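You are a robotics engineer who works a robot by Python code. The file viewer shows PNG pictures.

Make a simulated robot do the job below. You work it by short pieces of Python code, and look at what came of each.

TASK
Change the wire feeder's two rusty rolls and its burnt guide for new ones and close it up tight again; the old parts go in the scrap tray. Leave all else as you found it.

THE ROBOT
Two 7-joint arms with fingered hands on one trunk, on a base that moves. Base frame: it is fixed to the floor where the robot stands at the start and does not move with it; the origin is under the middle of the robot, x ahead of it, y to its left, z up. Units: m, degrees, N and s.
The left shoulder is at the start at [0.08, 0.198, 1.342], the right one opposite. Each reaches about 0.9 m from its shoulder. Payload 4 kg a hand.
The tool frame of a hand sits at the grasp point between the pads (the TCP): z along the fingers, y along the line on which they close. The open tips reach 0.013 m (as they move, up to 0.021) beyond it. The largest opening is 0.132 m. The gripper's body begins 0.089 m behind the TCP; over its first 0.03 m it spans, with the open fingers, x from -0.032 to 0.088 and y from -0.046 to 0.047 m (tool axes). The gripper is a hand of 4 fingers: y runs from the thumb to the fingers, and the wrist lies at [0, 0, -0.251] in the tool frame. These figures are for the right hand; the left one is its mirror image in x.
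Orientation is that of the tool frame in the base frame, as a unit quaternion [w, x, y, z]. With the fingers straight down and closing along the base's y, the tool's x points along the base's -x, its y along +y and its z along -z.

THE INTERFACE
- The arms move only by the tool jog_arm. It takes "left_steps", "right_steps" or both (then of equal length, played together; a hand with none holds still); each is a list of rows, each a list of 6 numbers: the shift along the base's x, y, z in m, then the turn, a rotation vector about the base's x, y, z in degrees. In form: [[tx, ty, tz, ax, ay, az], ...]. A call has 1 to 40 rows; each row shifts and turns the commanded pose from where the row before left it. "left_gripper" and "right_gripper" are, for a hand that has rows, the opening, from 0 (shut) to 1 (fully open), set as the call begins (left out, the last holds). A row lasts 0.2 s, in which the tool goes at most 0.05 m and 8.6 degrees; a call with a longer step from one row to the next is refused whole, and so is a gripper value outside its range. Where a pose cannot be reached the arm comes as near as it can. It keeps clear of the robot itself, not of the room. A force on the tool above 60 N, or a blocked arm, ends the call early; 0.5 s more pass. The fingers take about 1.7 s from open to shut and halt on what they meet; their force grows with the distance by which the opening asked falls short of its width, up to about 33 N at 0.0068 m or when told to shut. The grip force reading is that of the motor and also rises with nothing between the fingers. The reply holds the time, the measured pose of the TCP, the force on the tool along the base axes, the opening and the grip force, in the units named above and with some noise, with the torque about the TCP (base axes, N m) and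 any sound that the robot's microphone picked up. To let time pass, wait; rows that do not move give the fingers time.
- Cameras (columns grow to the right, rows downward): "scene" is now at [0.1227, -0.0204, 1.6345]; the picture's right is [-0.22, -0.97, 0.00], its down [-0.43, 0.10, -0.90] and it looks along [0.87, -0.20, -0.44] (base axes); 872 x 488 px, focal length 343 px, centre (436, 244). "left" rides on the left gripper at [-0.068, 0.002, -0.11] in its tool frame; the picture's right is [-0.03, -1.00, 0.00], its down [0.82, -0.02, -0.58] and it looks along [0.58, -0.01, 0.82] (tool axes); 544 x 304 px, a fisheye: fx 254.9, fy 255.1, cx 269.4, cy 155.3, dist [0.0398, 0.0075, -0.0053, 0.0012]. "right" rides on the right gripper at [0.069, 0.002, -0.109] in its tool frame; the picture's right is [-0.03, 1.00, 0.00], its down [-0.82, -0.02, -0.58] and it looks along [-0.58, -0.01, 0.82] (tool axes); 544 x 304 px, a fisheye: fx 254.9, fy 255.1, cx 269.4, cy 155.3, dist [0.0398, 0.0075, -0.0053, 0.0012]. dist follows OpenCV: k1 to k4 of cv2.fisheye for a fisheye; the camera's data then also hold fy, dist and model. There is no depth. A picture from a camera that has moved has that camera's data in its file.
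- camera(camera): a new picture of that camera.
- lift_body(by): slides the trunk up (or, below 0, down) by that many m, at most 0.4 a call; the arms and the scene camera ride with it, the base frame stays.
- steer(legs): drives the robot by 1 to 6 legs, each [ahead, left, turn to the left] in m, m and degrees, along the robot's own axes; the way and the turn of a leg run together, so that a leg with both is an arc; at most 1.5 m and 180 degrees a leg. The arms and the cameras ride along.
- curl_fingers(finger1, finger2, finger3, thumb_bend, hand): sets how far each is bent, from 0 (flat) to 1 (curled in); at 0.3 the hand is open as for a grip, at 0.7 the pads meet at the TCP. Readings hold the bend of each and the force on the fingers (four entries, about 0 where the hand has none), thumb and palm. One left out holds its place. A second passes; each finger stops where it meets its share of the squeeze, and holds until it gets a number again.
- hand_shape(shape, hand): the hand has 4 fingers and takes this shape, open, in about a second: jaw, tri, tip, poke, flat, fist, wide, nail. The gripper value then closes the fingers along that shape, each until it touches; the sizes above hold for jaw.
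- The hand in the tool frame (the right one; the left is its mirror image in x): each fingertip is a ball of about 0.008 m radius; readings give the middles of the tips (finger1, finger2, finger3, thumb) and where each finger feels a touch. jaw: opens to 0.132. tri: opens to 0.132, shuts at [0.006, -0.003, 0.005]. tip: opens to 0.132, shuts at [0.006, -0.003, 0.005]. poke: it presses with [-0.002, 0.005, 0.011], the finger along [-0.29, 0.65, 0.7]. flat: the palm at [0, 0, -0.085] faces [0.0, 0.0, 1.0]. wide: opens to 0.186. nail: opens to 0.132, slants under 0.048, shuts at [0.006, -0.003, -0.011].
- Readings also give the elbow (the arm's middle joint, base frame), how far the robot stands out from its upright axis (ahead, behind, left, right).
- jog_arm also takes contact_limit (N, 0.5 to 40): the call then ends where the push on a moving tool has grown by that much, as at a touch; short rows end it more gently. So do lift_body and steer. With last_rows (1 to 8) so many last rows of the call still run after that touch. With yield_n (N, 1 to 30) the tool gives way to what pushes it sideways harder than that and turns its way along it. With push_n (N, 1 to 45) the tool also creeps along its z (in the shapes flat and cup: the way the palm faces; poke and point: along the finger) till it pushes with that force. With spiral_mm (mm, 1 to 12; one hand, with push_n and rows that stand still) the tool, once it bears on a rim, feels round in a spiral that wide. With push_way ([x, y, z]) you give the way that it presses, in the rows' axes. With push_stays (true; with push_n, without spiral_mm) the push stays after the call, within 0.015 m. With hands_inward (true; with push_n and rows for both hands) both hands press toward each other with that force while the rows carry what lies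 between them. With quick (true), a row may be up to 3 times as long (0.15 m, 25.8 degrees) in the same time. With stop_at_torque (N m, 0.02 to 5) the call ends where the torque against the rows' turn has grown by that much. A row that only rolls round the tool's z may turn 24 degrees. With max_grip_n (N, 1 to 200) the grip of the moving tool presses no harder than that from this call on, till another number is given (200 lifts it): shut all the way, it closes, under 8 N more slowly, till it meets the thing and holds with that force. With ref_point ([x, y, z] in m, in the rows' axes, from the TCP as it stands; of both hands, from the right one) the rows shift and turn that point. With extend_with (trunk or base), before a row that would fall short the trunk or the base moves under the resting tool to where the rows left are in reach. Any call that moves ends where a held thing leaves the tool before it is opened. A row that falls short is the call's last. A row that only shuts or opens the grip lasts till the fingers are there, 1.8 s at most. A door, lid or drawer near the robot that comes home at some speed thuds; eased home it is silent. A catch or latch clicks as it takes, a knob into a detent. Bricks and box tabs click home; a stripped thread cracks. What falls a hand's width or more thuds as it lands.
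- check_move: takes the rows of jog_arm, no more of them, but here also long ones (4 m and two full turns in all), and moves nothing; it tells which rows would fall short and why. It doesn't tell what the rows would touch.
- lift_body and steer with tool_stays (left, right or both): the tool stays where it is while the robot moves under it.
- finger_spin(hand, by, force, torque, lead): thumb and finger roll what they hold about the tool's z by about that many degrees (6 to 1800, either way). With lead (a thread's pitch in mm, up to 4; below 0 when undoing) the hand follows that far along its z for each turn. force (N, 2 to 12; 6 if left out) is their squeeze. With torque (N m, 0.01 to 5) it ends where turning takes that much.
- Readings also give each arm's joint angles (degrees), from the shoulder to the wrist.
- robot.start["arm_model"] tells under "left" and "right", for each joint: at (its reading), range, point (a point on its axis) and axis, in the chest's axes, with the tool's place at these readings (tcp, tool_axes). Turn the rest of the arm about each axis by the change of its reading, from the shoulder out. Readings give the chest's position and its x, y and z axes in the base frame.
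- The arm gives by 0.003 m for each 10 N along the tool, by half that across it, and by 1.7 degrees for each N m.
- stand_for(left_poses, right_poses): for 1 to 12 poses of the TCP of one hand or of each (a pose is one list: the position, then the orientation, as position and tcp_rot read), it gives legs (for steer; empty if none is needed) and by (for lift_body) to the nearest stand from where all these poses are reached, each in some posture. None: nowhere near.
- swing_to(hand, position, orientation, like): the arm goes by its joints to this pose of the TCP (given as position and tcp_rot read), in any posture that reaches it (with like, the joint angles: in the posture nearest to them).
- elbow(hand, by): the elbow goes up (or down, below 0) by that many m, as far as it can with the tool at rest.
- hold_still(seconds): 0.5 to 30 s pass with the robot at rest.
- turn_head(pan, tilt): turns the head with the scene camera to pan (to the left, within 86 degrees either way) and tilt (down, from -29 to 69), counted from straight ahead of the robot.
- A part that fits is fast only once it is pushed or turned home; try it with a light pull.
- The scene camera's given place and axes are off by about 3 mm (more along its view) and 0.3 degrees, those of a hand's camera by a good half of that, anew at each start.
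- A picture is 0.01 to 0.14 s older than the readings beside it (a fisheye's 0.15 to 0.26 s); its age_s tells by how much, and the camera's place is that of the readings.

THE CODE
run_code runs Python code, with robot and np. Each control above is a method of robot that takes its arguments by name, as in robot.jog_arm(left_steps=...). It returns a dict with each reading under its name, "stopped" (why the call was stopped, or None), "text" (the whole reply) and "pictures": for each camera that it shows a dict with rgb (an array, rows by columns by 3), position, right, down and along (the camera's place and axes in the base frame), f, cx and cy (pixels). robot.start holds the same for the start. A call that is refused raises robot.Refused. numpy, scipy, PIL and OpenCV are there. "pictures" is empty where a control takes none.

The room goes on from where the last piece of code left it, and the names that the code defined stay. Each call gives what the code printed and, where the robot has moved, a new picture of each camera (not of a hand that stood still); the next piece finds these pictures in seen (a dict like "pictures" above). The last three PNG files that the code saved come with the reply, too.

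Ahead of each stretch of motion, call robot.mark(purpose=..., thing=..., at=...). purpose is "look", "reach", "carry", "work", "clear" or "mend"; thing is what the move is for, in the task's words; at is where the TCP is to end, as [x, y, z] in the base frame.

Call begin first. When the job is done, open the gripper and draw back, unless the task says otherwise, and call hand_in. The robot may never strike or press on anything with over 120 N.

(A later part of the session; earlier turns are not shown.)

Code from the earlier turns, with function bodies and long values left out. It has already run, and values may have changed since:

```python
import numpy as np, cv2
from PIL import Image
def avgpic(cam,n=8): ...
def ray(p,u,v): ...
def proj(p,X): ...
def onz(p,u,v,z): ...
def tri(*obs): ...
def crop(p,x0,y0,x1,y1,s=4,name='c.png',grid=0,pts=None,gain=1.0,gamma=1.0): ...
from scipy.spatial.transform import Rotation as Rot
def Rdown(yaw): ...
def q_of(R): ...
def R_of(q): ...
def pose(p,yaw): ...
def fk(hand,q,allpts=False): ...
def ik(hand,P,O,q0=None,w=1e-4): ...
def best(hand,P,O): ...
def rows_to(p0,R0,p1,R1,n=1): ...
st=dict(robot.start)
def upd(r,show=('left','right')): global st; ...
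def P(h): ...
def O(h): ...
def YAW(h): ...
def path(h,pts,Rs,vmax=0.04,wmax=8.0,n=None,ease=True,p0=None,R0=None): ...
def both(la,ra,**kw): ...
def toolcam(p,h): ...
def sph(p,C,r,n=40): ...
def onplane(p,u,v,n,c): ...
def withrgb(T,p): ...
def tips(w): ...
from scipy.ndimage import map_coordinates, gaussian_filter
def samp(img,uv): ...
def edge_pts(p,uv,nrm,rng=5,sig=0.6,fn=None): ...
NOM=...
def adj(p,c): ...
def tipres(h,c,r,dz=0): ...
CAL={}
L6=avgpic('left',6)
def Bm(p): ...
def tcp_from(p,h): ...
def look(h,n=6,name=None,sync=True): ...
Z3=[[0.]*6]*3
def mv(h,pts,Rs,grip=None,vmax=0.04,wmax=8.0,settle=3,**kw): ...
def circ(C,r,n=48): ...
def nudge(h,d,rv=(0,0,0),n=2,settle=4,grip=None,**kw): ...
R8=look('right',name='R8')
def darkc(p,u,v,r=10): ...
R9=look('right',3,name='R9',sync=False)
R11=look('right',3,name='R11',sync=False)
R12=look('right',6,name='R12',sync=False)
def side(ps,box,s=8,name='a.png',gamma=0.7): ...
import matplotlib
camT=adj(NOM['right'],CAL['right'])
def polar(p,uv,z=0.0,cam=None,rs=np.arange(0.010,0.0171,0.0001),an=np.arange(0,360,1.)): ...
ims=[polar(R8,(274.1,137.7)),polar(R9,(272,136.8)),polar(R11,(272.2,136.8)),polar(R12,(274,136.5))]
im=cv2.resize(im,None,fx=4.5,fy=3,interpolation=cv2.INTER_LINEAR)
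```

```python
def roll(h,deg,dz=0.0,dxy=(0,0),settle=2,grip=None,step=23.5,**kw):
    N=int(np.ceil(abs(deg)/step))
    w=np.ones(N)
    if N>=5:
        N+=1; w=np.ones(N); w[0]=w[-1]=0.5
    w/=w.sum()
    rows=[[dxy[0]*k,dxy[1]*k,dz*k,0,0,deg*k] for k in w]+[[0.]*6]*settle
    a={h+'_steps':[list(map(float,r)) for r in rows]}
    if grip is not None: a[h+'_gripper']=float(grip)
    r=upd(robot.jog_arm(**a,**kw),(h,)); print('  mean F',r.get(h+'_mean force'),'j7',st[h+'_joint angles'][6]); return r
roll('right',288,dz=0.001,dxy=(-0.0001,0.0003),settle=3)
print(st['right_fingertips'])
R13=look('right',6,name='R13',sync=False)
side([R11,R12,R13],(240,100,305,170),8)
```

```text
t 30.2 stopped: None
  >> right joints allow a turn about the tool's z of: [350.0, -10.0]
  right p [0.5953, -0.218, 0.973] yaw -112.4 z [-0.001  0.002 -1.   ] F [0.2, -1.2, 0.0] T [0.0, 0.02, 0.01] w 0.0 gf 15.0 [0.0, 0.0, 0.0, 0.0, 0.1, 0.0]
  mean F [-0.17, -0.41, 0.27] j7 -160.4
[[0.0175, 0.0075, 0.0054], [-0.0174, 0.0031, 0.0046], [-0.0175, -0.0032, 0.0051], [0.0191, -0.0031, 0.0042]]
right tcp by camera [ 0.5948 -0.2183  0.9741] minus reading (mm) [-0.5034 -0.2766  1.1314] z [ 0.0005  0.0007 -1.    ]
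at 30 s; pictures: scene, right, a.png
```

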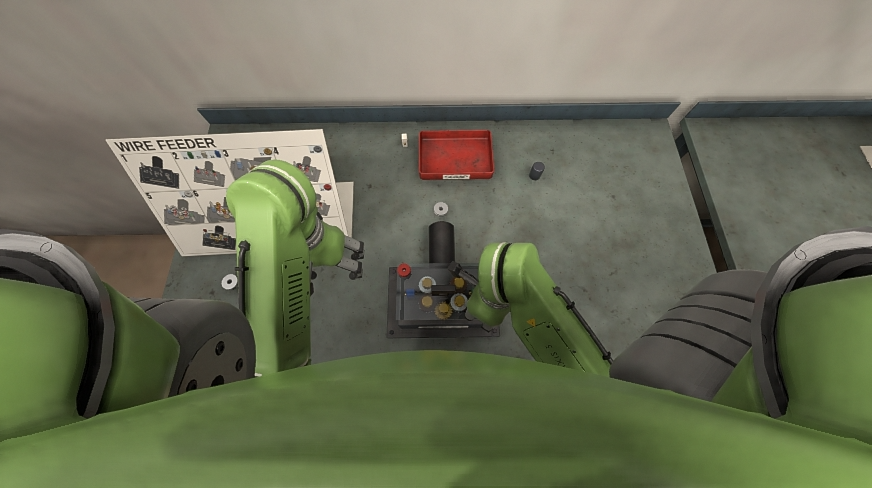

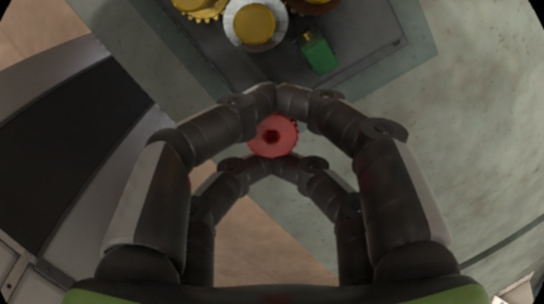

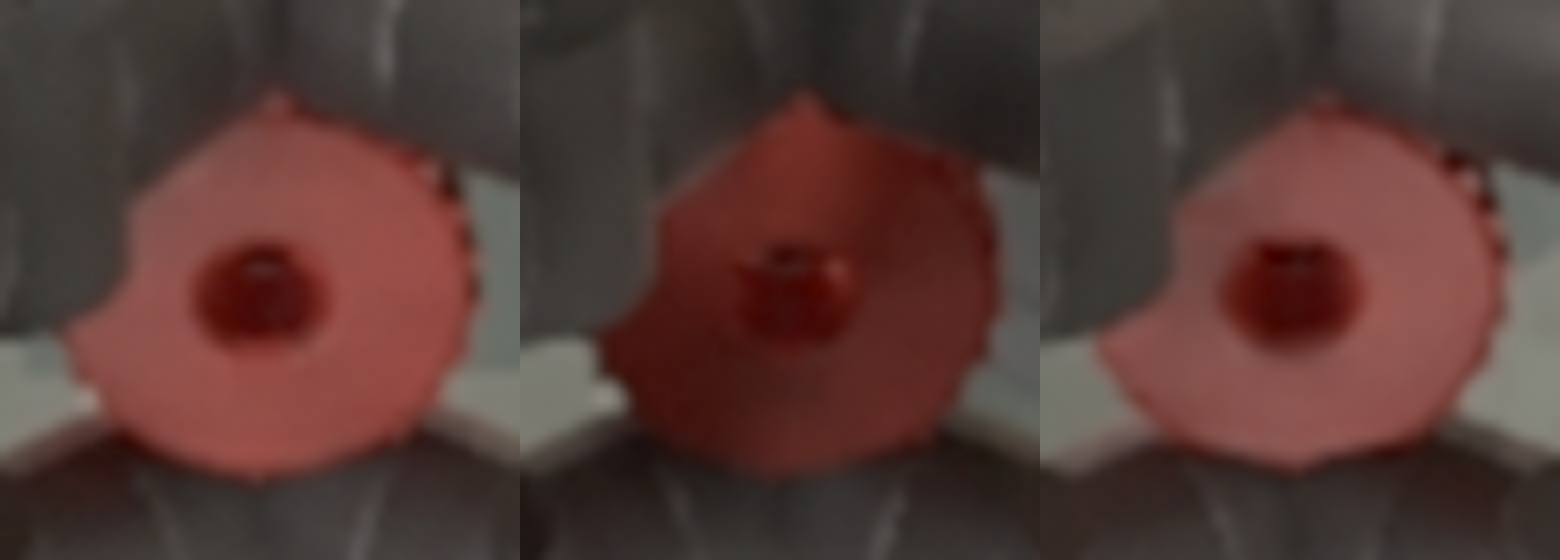

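```python
r=upd(robot.jog_arm(right_steps=[[0,0,0.001,0,0,0]]*3+Z3,contact_limit=6),('right',)); print(r.get('right_mean force'),st['right_fingertips'],st['chest position'])
R14=look('right',6,name='R14',sync=False)
side([R12,R13,R14],(240,100,305,170),8)
L7=look('left',6,name='L7',sync=False)
side([L6,L7],(0,0,70,90),10,'b.png')
```

```text
t 31.1 stopped: stopped in row 2 (right hand): the force on the tool changed by as much as was asked; the commanded pose now lies on the row's line, as far along as the tool got
  >> right joints allow a turn about the tool's z of: [350.0, -10.0]
  >> stopped in row 2 (right hand): the force on the tool changed by as much as was asked; the commanded pose now lies on the row's line, as far along as the tool got
  right p [0.5962, -0.2169, 0.9732] yaw -112.4 z [-0.001  0.002 -1.   ] F [0.4, -3.1, 1.1] T [-0.03, -0.01, 0.03] w 0.0 gf 19.9 [0.1, 0.1, 0.0, 0.0, 0.1, 0.0]
None [[0.0175, 0.0075, 0.0054], [-0.0181, 0.0021, 0.0046], [-0.0175, -0.0032, 0.0051], [0.0191, -0.0031, 0.0042]] [0.37, -0.1583, 1.4179]
right tcp by camera [ 0.5946 -0.218   0.9736] minus reading (mm) [-1.601  -1.093   0.3828] z [ 0.001   0.0013 -1.    ]
left tcp by camera [0.6103 0.0797 1.0514] minus reading (mm) [ 1.6168 -0.033  -0.5955] z [-0.0005  0.0029 -1.    ]
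at 31 s; pictures: scene, a.png, b.png
```

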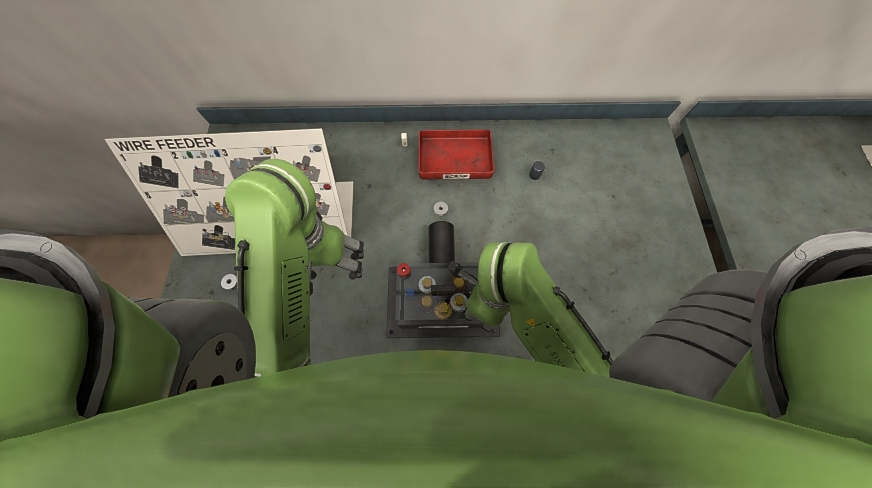

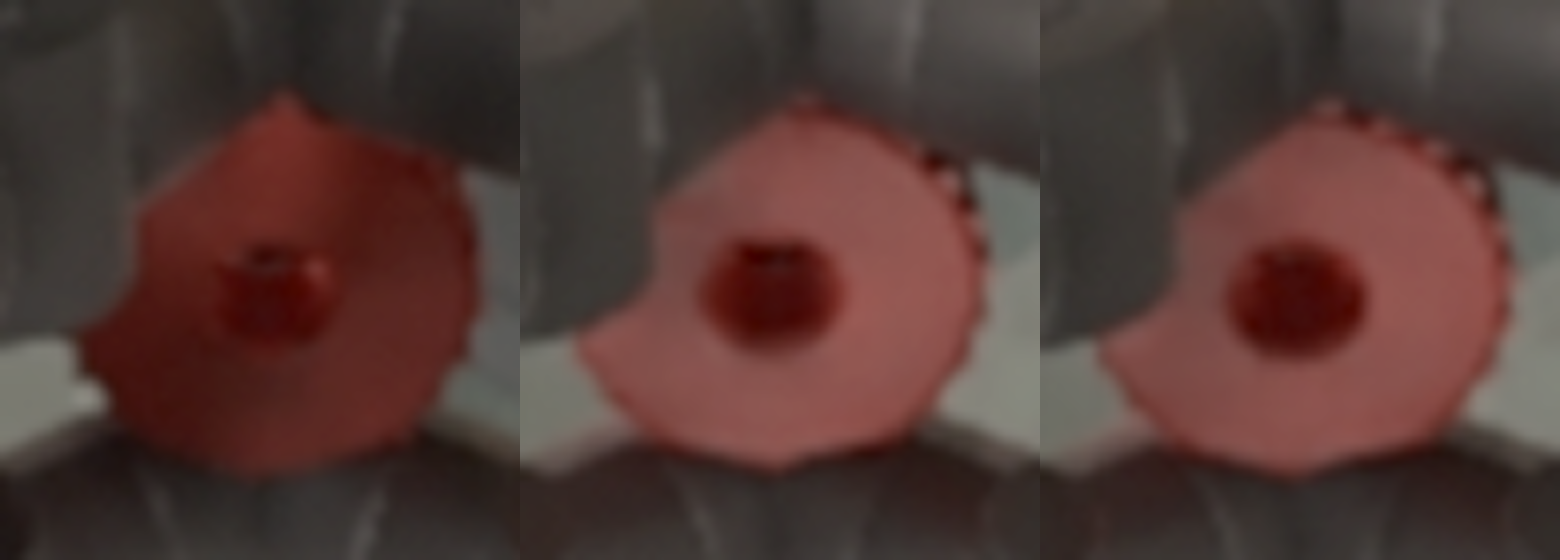

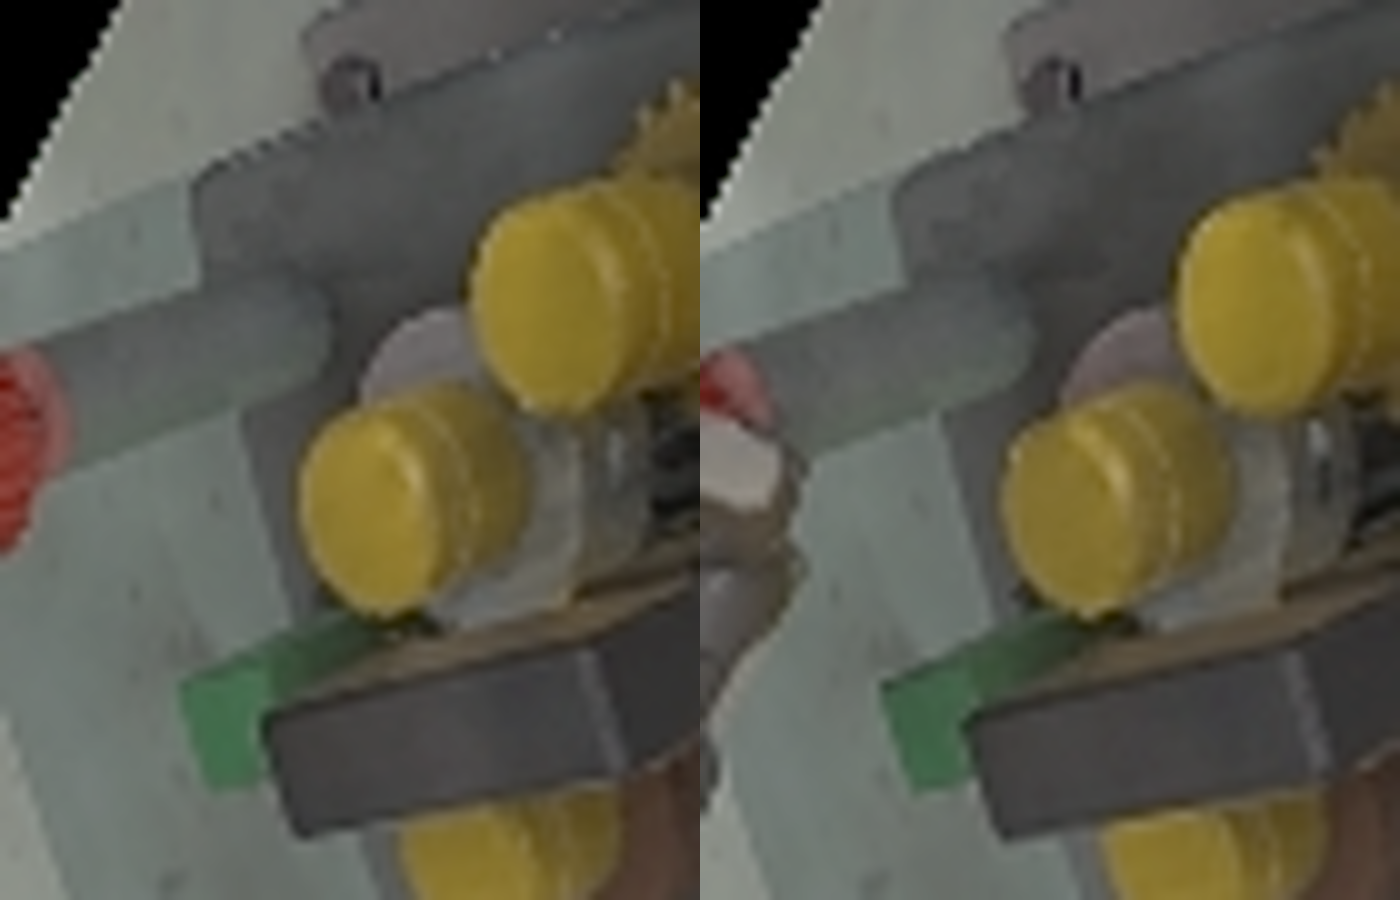

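```python
def rollrows(deg,dz=0.0,dxy=(0,0),step=23.8):
    N=int(np.ceil(abs(deg)/step)); w=np.ones(N)
    if N>=5:
        N+=1; w=np.ones(N); w[0]=w[-1]=0.5
    w/=w.sum()
    return [list(map(float,[dxy[0]*k,dxy[1]*k,dz*k,0,0,deg*k])) for k in w]
Z1=[[0.]*6]
def brief(r,h):
    global st
    st.update({k:v for k,v in r.items() if k!='pictures'})
    known=('time','left_','right_','trunk travel','robot x','stands out','chest','head pan','left joints','right joints')
    ex=[l for l in r['text'].split('\n') if not l.startswith(known)]
    print('t',r['time'],'p',st[h+'_position'],'F',r.get(h+'_mean force',st[h+'_ft_force']),'T',st[h+'_ft_torque'],'w',st[h+'_grip_width'],'gf',st[h+'_finger_force'],'j7',st[h+'_joint angles'][6],ex); return r
def jog(h,rows,grip=None,**kw):
    a={h+'_steps':rows}
    if grip is not None: a[h+'_gripper']=float(grip)
    return brief(robot.jog_arm(**a,**kw),h)
def stroke(h,deg,dz,back=None,**kw):
    jog(h,Z1+rollrows(-deg if back is None else back),grip=0.16)
    return jog(h,Z1+rollrows(deg,dz)+Z1*2,grip=0.0,**kw)
stroke('right',324,0.0011)
R15=look('right',6,name='R15',sync=False)
side([R13,R14,R15],(240,100,305,170),8)
L8=look('left',6,name='L8',sync=False)
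side([L6,L7,L8],(0,20,40,70),13,'b.png')
```

```text
t 36.1 p [0.5939, -0.2171, 0.9751] F [-0.5, 0.6, -0.5] T [0.01, -0.01, 0.02] w 0.0215 gf 0.0 j7 145.6 []
t 41.5 p [0.5964, -0.2175, 0.9775] F [0.66, 0.21, -0.2] T [0.0, 0.01, 0.0] w 0.0 gf 21.6 j7 -160.2 []
right tcp by camera [ 0.5943 -0.2168  0.9774] minus reading (mm) [-2.0901  0.6546 -0.1159] z [-0.0018  0.0041 -1.    ]
left tcp by camera [0.6099 0.0809 1.0527] minus reading (mm) [ 0.7778  0.7439 -1.8969] z [-0.0005  0.0027 -1.    ]
at 42 s; pictures: scene, right, a.png, b.png
```

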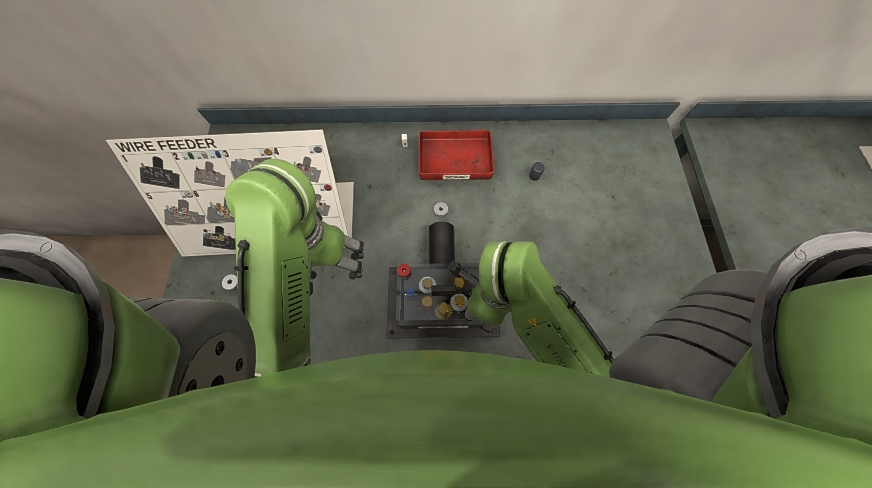

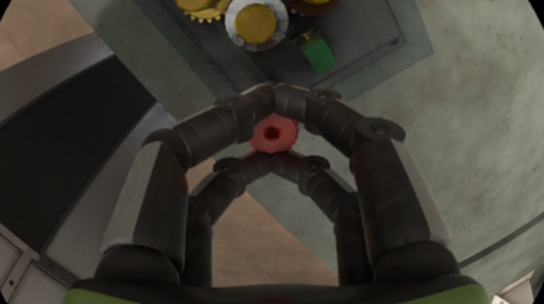

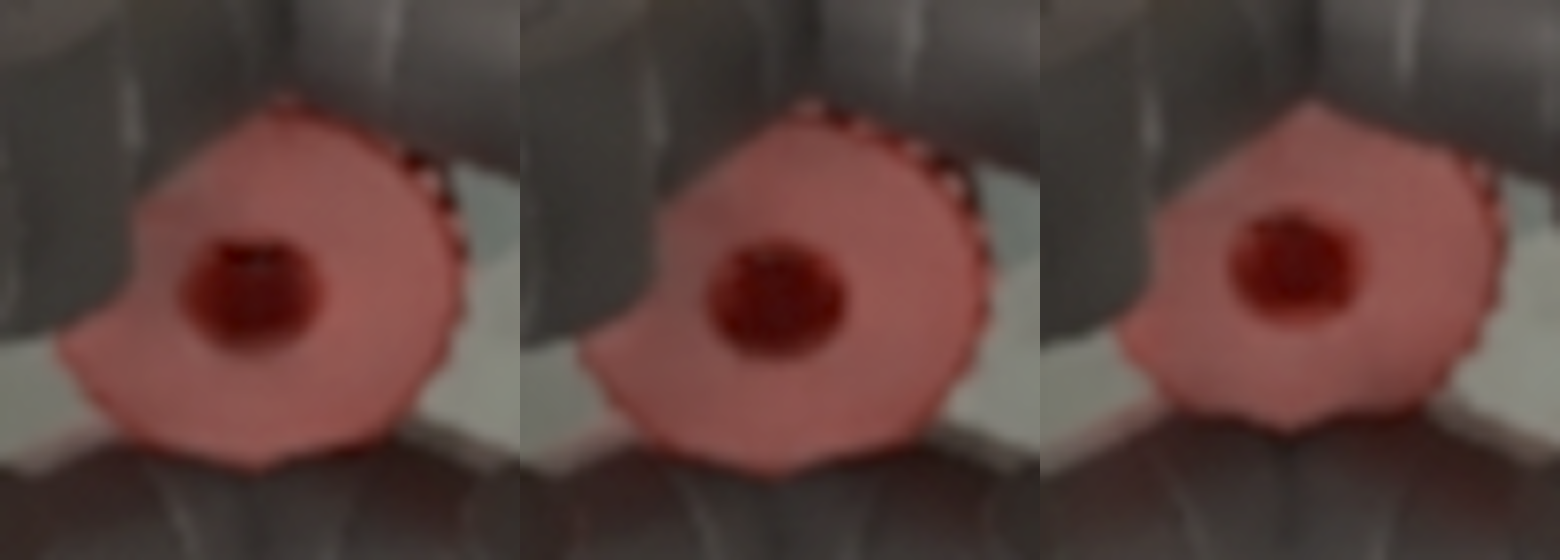

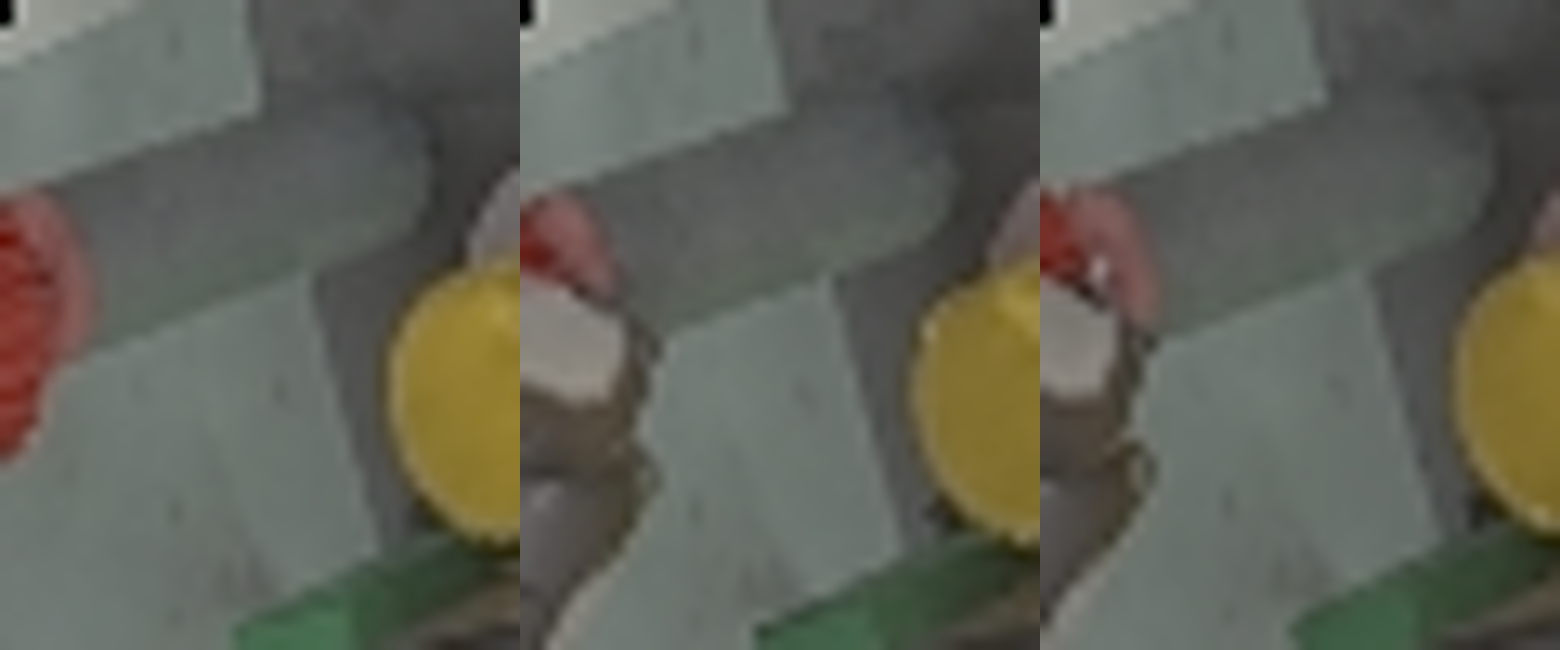

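```python
def hole(p,u=273,v=136,r=13):
    for it in range(2):
        u0,v0=int(round(u))-r,int(round(v))-r
        g=p['rgb'][v0:v0+2*r+1,u0:u0+2*r+1].astype(float).sum(-1)
        yy,xx=np.mgrid[:2*r+1,:2*r+1]; rr=np.hypot(xx-r,(yy-r)*1.15)
        bg=np.median(g[(rr>10)&(rr<13.5)]); lo=np.percentile(g[rr<7],40)
        w=np.clip((bg-g)/(bg-lo),0,1)*(rr<11.5); w=np.clip((w-0.3)/0.4,0,1)
        u,v=(xx*w).sum()/w.sum()+u0,(yy*w).sum()/w.sum()+v0
    return u,v
def inhand(h,p,uv,x=0.0):
    return onplane(adj(NOM[h],CAL[h]),*uv,[1,0,0],x)
for p in (R8,R9,R11,R13,R14,R15): 
    uv=hole(p); t=inhand('right',p,uv); print(np.round(uv,1),t,'nut top z',p['tcp'][2]-t[2])
def stroke(h,deg,dz,dzb=0.0,dxy=(0,0),**kw):
    jog(h,Z1+rollrows(-deg,dzb,dxy),grip=0.16)
    return jog(h,Z1+rollrows(deg,dz)+Z1*2,grip=0.0,**kw)
stroke('right',324,0.0010,-0.003)
R16=look('right',4,name='R16',sync=False); uv=hole(R16); t=inhand('right',R16,uv); print(uv,t,'nut top z',R16['tcp'][2]-t[2],st['chest position'])
L9=look('left',4,name='L9',sync=False)
side([R14,R15,R16],(240,100,305,170),8)
side([L7,L8,L9],(0,20,40,70),13,'b.png')
```

```text
[274.1 137.8] [ 0.      0.0007 -0.0004] nut top z 0.9725053529765029
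[271.6 137.1] [ 0.     -0.0006  0.0004] nut top z 0.9722791729442879
[271.8 136.6] [ 0.     -0.0005  0.0009] nut top z 0.9719065011850254
[270.6 136.1] [ 0.     -0.0011  0.0014] nut top z 0.9727571164627047
[271.4 137.2] [ 0.     -0.0007  0.0004] nut top z 0.9732214578349089
[271.3 132.8] [ 0.     -0.0007  0.0047] nut top z 0.9726828821289187
t 45.8 p [0.5963, -0.2161, 0.9702] F [1.3, -1.7, 4.2] T [-0.01, -0.06, 0.04] w 0.0209 gf 0.0 j7 146.8 []
t 48.1 p [0.5965, -0.2262, 0.9723] F [-0.9, -17.5, 3.5] T [-0.3, -0.06, -0.5] w 0.0054 gf 21.6 j7 43.7 ['stopped in row 8 (right hand): the held thing left the tool; the commanded pose is now the measured one']
right tcp by camera [ 0.5963 -0.2259  0.9715] minus reading (mm) [-0.1883  0.2856 -0.7895] z [ 0.007  -0.0357 -0.9993]
(np.float64(278.2699662882281), np.float64(138.70726692769352)) [ 0.      0.0028 -0.0013] nut top z 0.9728053329187132 [0.3693, -0.1582, 1.4323]
left tcp by camera [0.6091 0.0805 1.051 ] minus reading (mm) [ 0.8968 -0.521  -0.7935] z [-0.0004  0.0024 -1.    ]
at 48 s; pictures: scene, right, a.png, b.png
```

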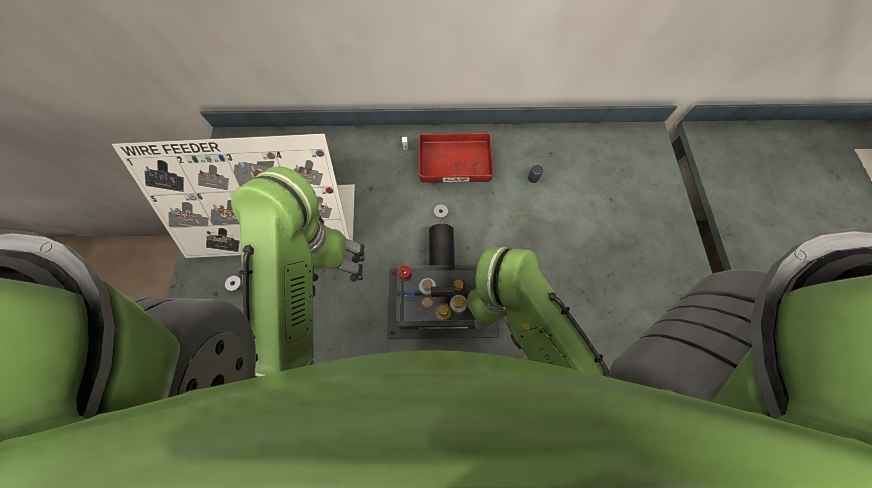

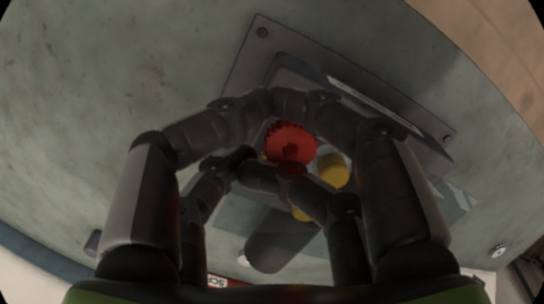

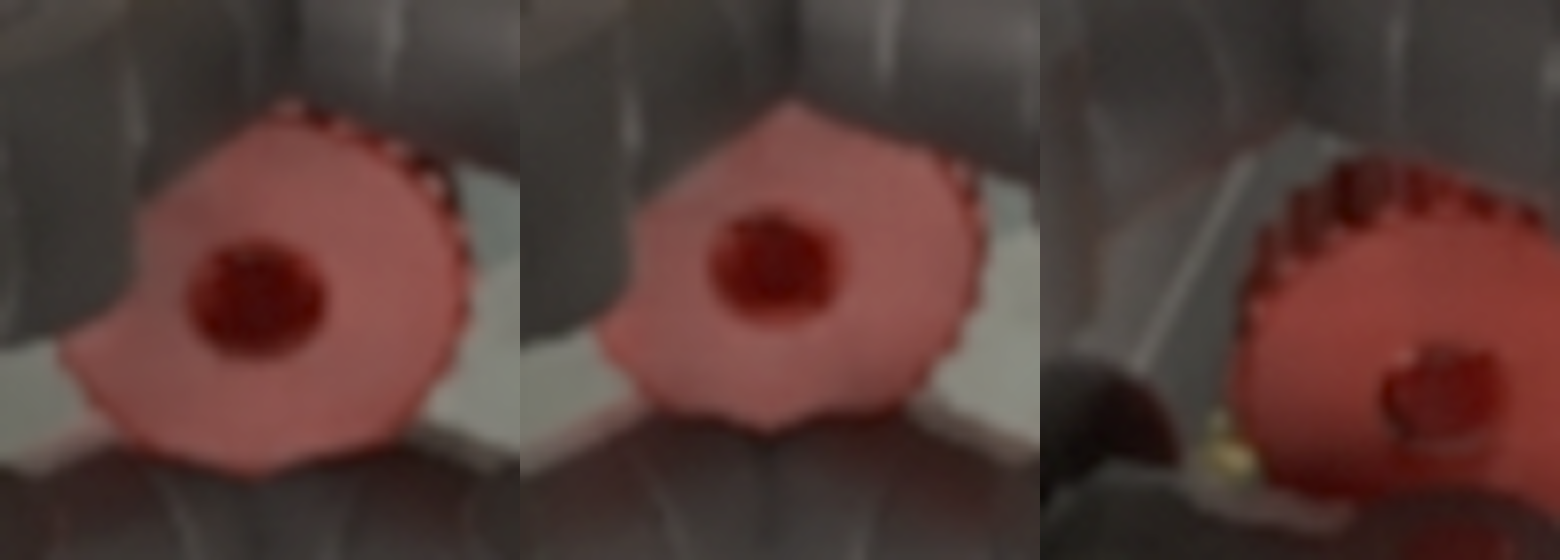

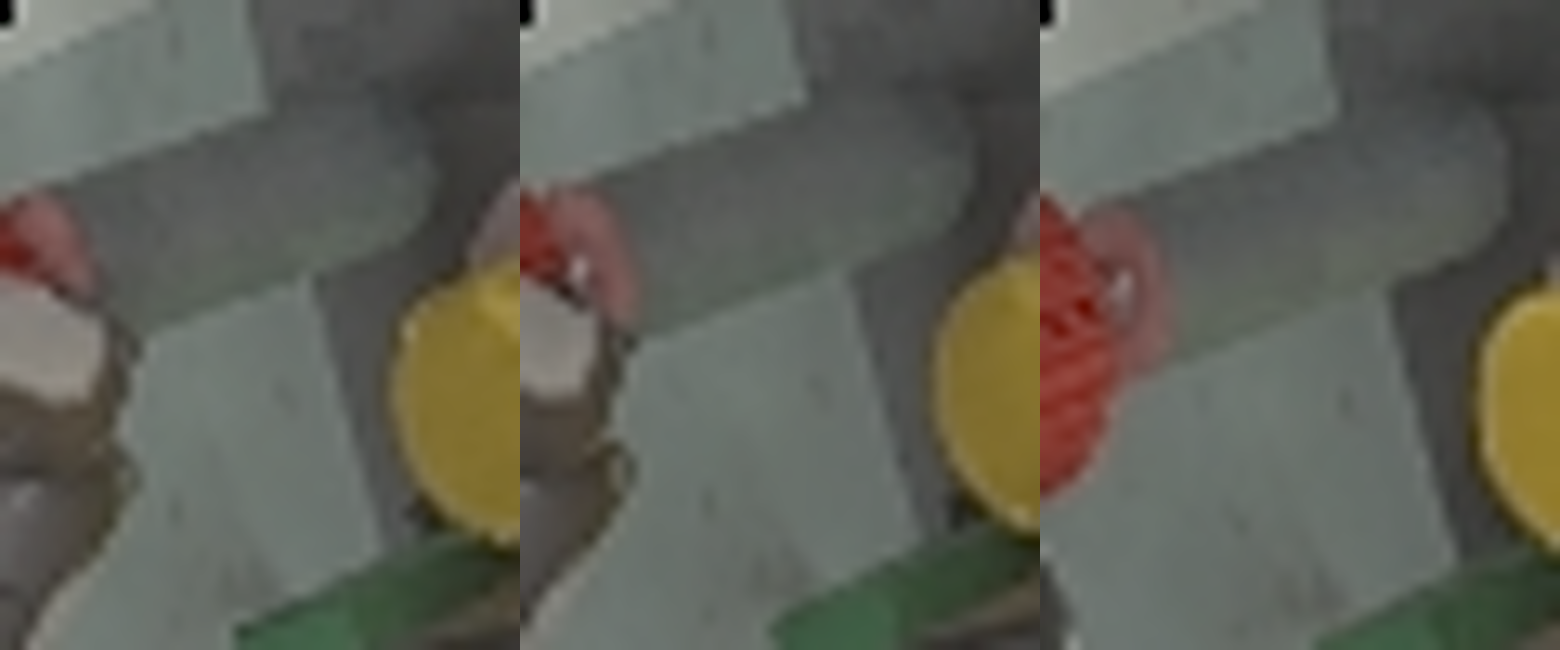

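```python
print(st['right_fingertips'],st['right_finger forces'],YAW('right'))
robot.mark(purpose="mend",thing="right cover nut",at=[0.5951,-0.2169,0.977])
p0=P('right'); R0=O('right'); yw=YAW('right')
rows=Z1+path('right',[[0.5955,-0.222,0.977],[0.5951,-0.2169,0.9775]],[Rdown(yw)]*2,vmax=0.004)+Z1*5
jog('right',rows,grip=0.3)
R17=look('right',6,name='R17',sync=False); print(st['chest position'],YAW('right'))
uv=hole(R17,273,135); print(uv,inhand('right',R17,uv))
print(tri((R17,*uv),(R8,274.1,137.8)))
L10=look('left',6,name='L10',sync=False)
side([L6,L9,L10],(0,20,40,70),13,'b.png')
crop(R17,190,60,350,200,7,'a.png',10,gamma=0.7)
```

```text
[[0.0176, 0.0037, 0.0024], [-0.018, -0.0128, -0.0072], [-0.0177, -0.0177, 0.0082], [0.0188, -0.006, 0.0012]] [0.0, 0.1, 36.9, 0.0, 0.0, 0.0] 37.354181782154996
t 52.0 p [0.5954, -0.2146, 0.98] F [-0.21, -0.13, 0.27] T [0.0, 0.01, 0.0] w 0.0393 gf 0.0 j7 42.8 []
right tcp by camera [ 0.5949 -0.2133  0.9797] minus reading (mm) [-0.5006  1.322  -0.2954] z [-0.0046  0.0088 -1.    ]
[0.3695, -0.1585, 1.4322] 38.17622435190562
(np.float64(268.83724583500367), np.float64(129.9654121178785)) [ 0.     -0.002   0.0078]
(array([ 0.5951, -0.2156,  0.9742]), [0.0, 0.0])
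left tcp by camera [0.6102 0.0802 1.0568] minus reading (mm) [ 0.7096 -0.5158 -0.3586] z [-0.0013  0.002  -1.    ]
at 52 s; pictures: scene, right, left, b.png, a.png
```

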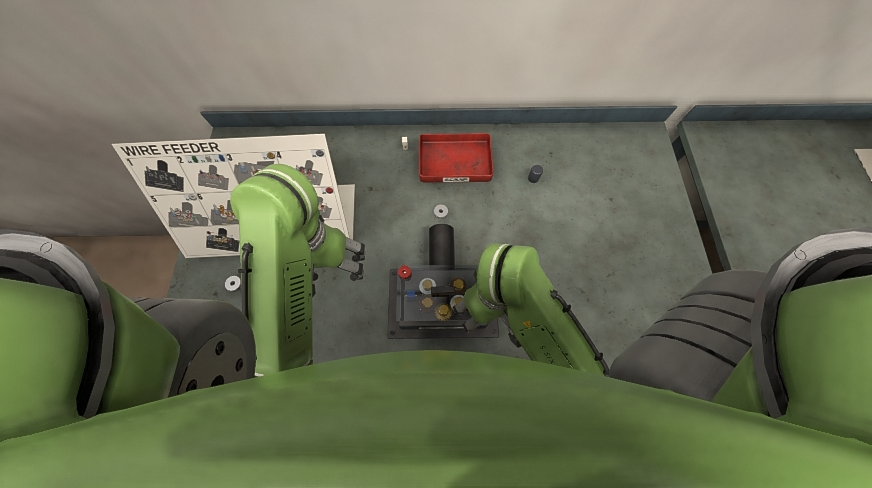

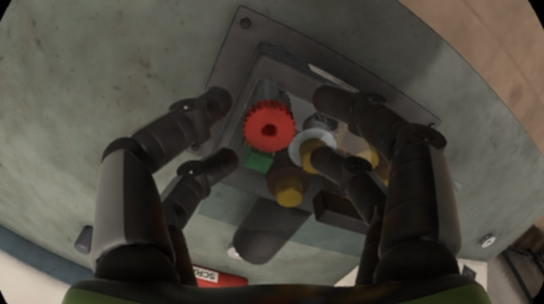

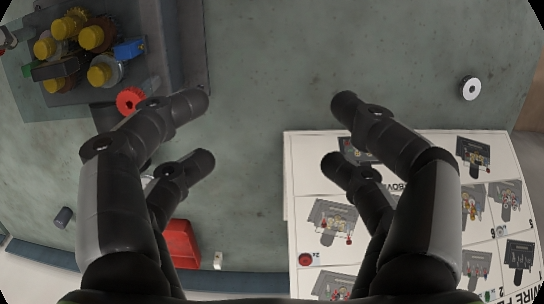

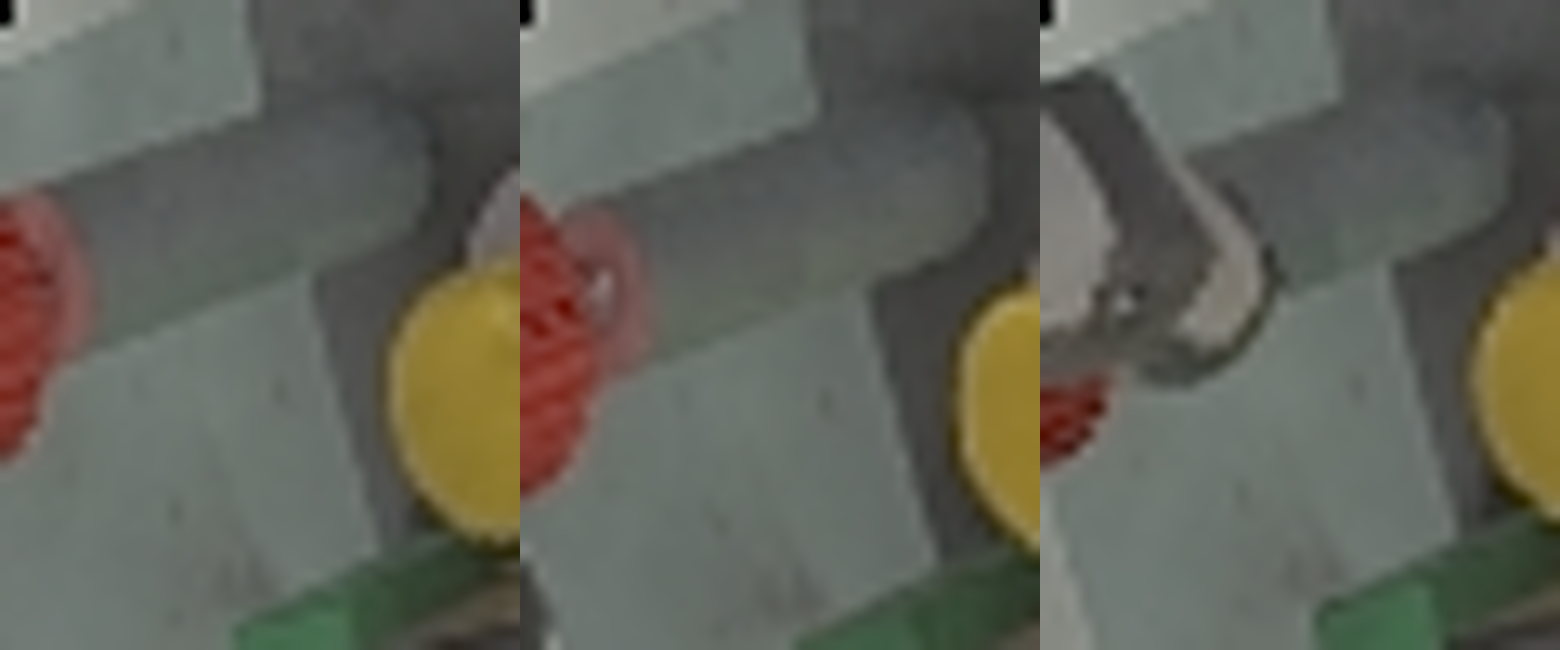

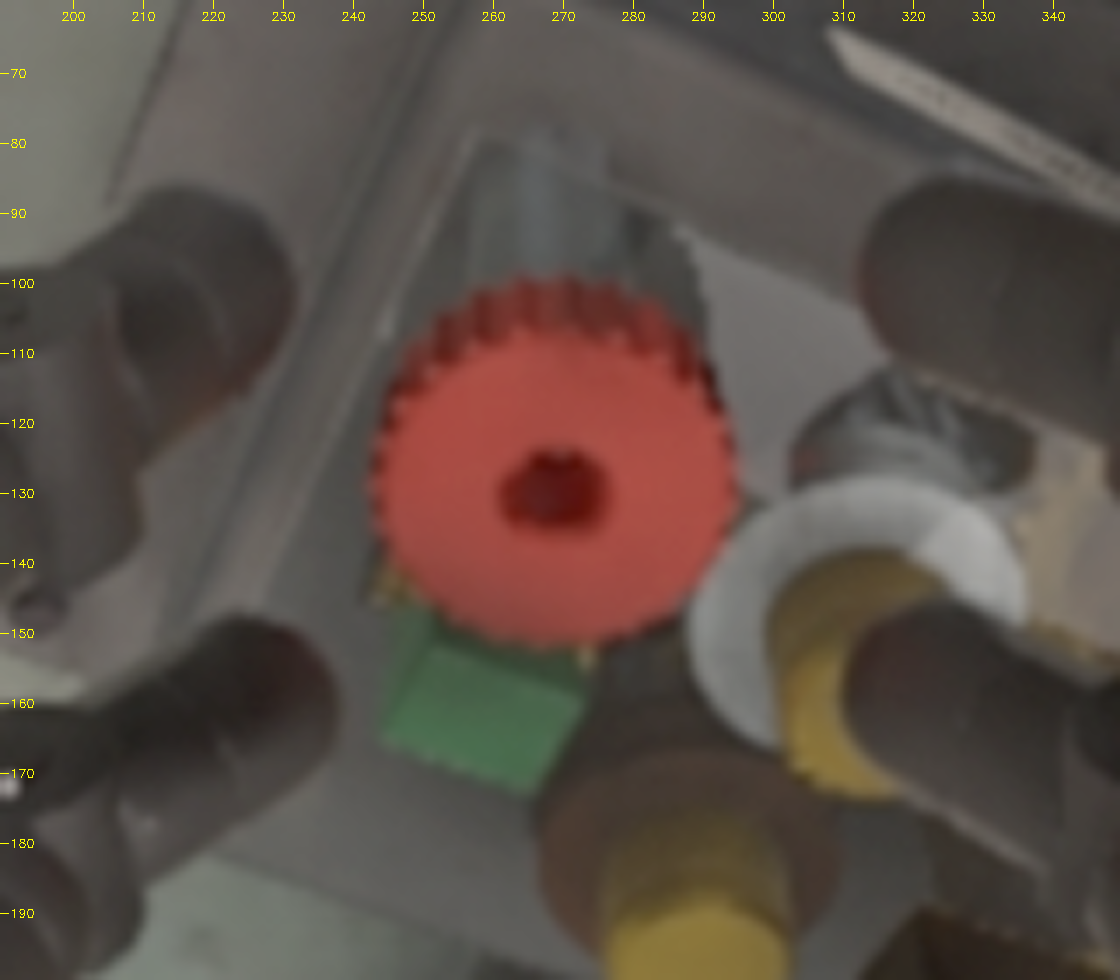

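```python
r=robot.hold_still(seconds=1.0); brief(r,'right'); print(st['left_position'],st['chest position'],r['trunk travel left (down, up)'],st['right_joint angles'],st['left_joint angles'])
R18=look('right',6,name='R18',sync=False)
uv=hole(R18,269,131); print(uv,inhand('right',R18,uv))
for z in (0.972,0.974,0.976): print(z,onz(R18,*uv,z))
L6c=adj(L6,CAL['left'])
nR=np.array([0.5951,-0.2169,0.972])
def ov(p,circles,box,s):
    x0,y0,x1,y1=box
    im=cv2.resize((255*(p['rgb'][y0:y1,x0:x1]/255.)**0.7).astype(np.uint8),None,fx=s,fy=s,interpolation=cv2.INTER_CUBIC)
    for uvs,col in circles:
        for u,v in np.atleast_2d(uvs): cv2.circle(im,(int(round((u-x0+.5)*s-.5)),int(round((v-y0+.5)*s-.5))),1,col,-1)
    return im
ims=[]
for p in (L6c,L9):
    ims.append(ov(p,[(proj(p,circ(nR-[0,0,0.010],0.0135)),(0,255,255)),(proj(p,circ(nR-[0,0,0.006],0.0135)),(255,255,0)),(proj(p,circ([nR[0],nR[1],0.9],0.009)),(0,255,0)),(proj(p,circ([nR[0],nR[1],0.953],0.009)),(255,255,255))],(0,20,45,70),16))
Image.fromarray(np.hstack(ims)).save('b.png')
crop(R18,150,0,420,230,5,'a.png',10,gamma=0.7)
```

```text
t 53.0 p [0.5953, -0.2146, 0.98] F [-0.03, -0.04, -0.1] T [-0.02, 0.02, -0.01] w 0.0393 gf 0.0 j7 42.8 []
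[0.6094, 0.0807, 1.0572] [0.3694, -0.1586, 1.4322] [-0.842, -0.002] [-36.8, -51.5, 38.6, 123.7, 124.2, 143.3, 42.8] [-2.1, -63.5, 72.6, 108.8, 106.1, 163.3, 18.0]
right tcp by camera [ 0.5949 -0.2133  0.9797] minus reading (mm) [-0.3994  1.3203 -0.2955] z [-0.0046  0.0088 -1.    ]
(np.float64(268.81897551816104), np.float64(130.10771052348318)) [ 0.     -0.002   0.0076]
0.972 [ 0.5961 -0.2148  0.972 ]
0.974 [ 0.5952 -0.2155  0.974 ]
0.976 [ 0.5943 -0.2161  0.976 ]
at 53 s; pictures: scene, b.png, a.png
```

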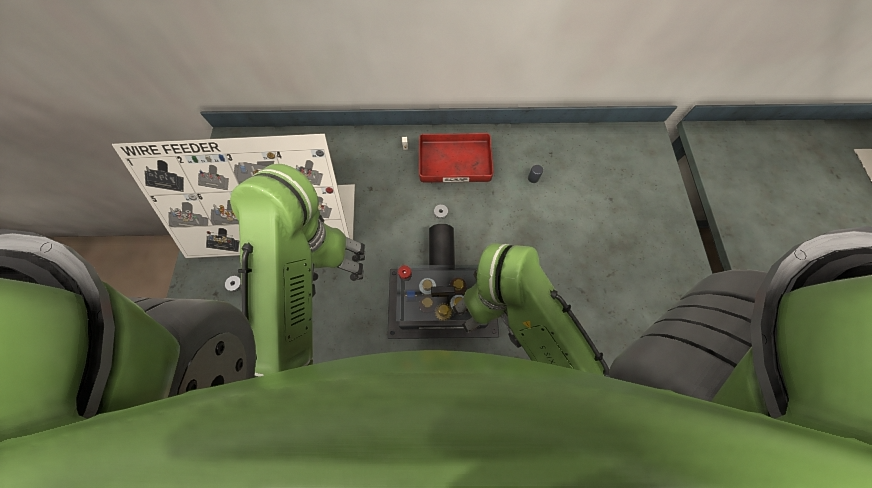

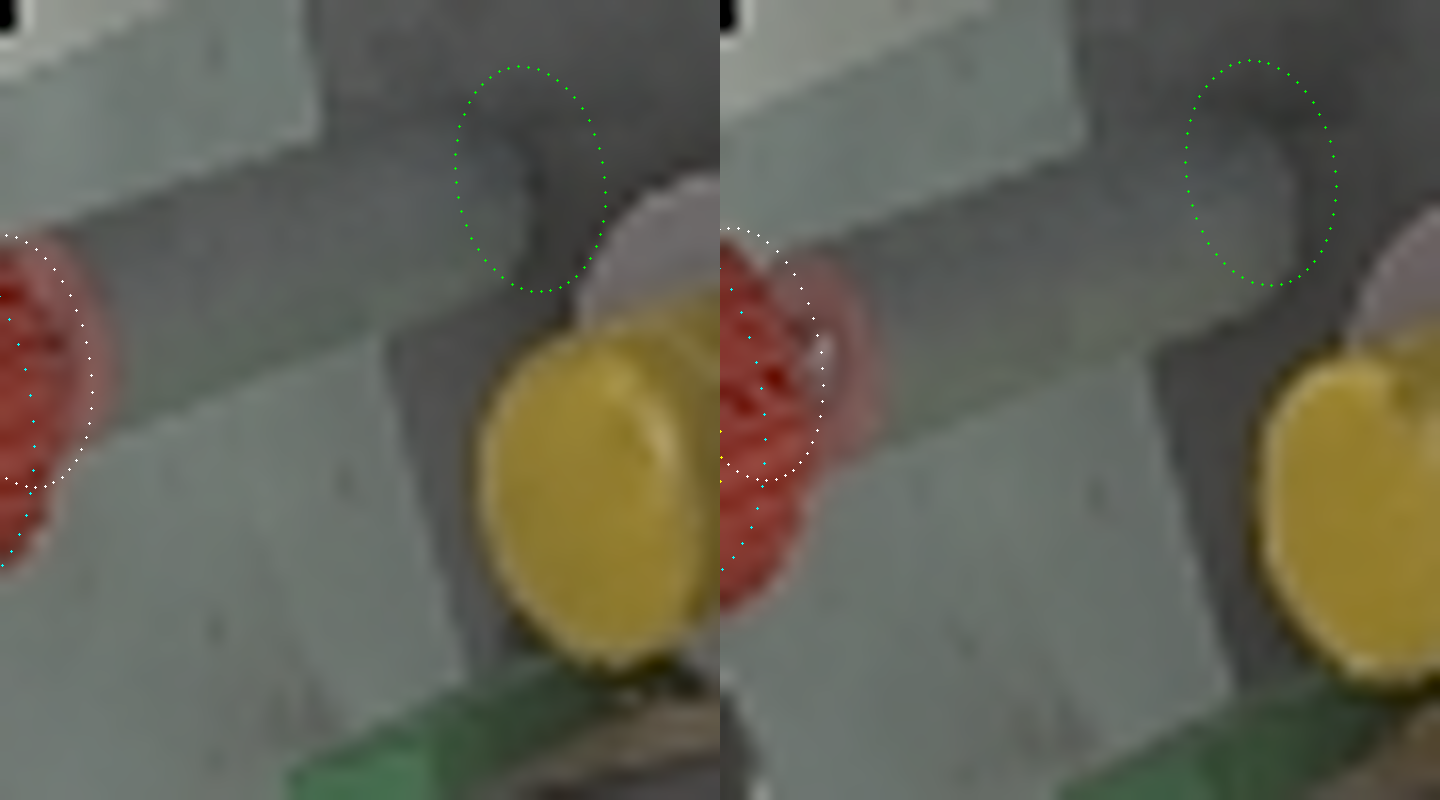

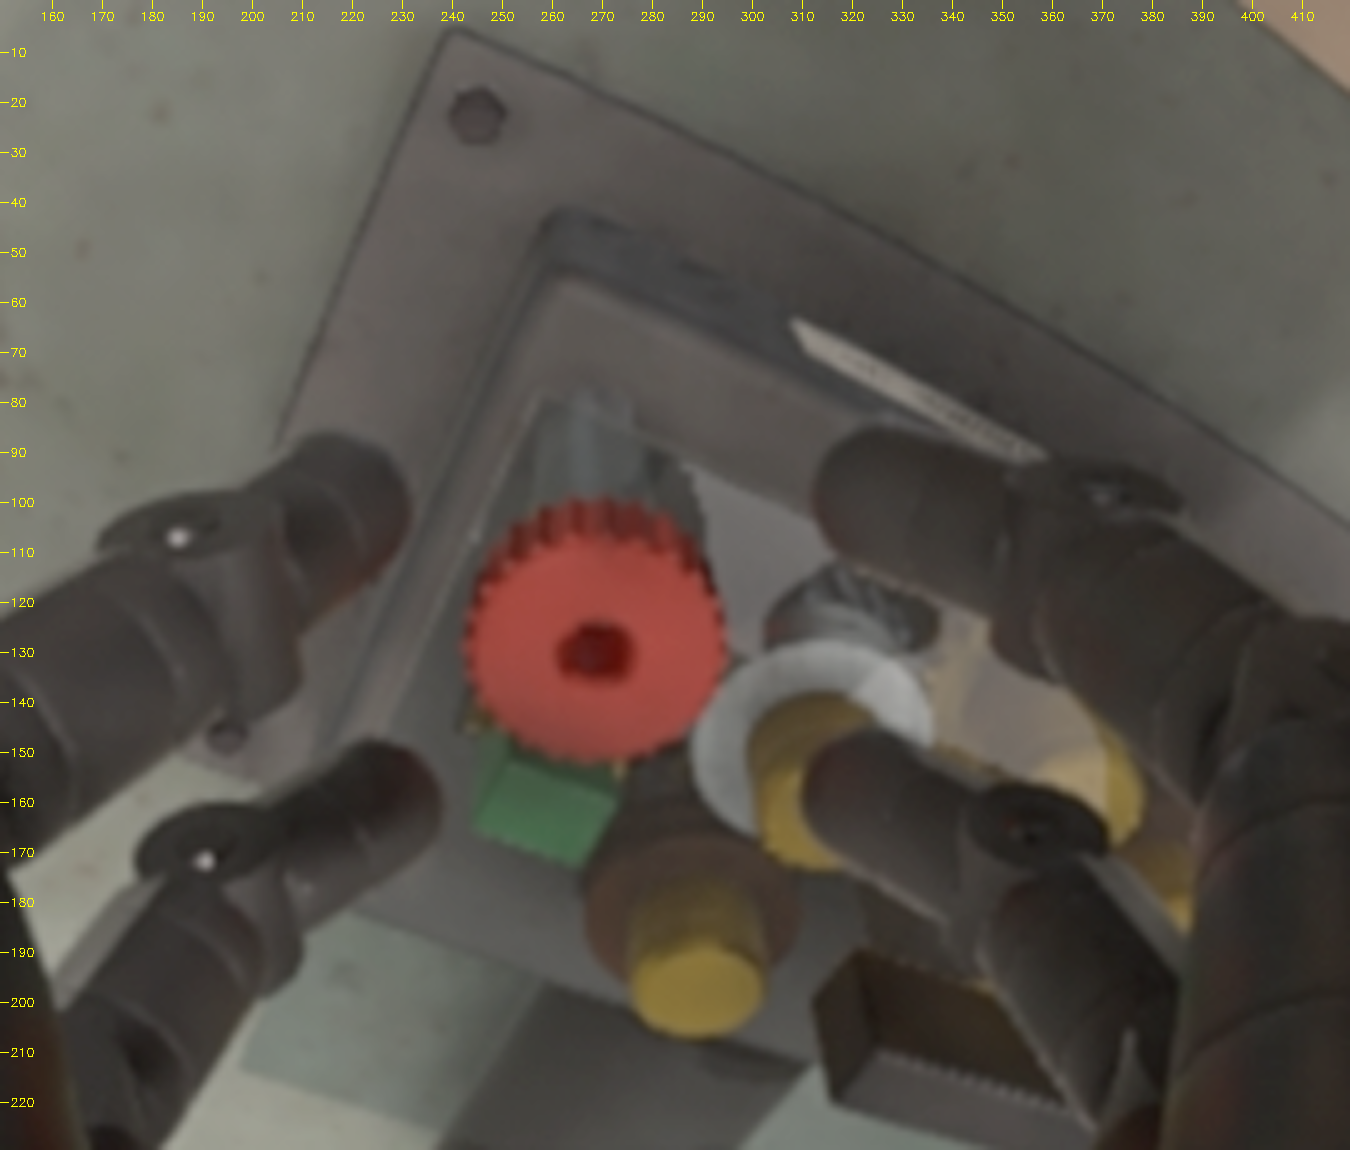

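```python
def est(h,p):
    """mean of reading and camera-derived pose"""
    pos=(P(h)+p['tcp'])/2; R=Rot.concatenate([O(h),p['R']]).mean()
    st[h+'_position']=list(pos); st[h+'_tcp_rot']=q_of(R); return pos
est('right',R18)
robot.mark(purpose="work",thing="right cover nut",at=[0.5951,-0.2169,0.98])
rows=path('right',[[0.5951,-0.2169,0.9765]],[Rdown(-52)])+Z1*2
jog('right',rows,grip=0.16)
R19=look('right',4,name='R19',sync=False); uv=hole(R19); print(uv,inhand('right',R19,uv),st['chest position'])
```

```text
t 56.3 p [0.5945, -0.2169, 0.977] F [-0.18, -0.28, -0.06] T [0.01, 0.03, 0.04] w 0.0206 gf 0.0 j7 127.9 []
right tcp by camera [ 0.5945 -0.2175  0.9768] minus reading (mm) [ 0.0298 -0.5894 -0.1869] z [ 0.0023 -0.0005 -1.    ]
(np.float64(273.53244799317633), np.float64(134.74025020139317)) [0.     0.0005 0.0027] [0.3694, -0.1586, 1.4322]
at 56 s; pictures: scene, right
```

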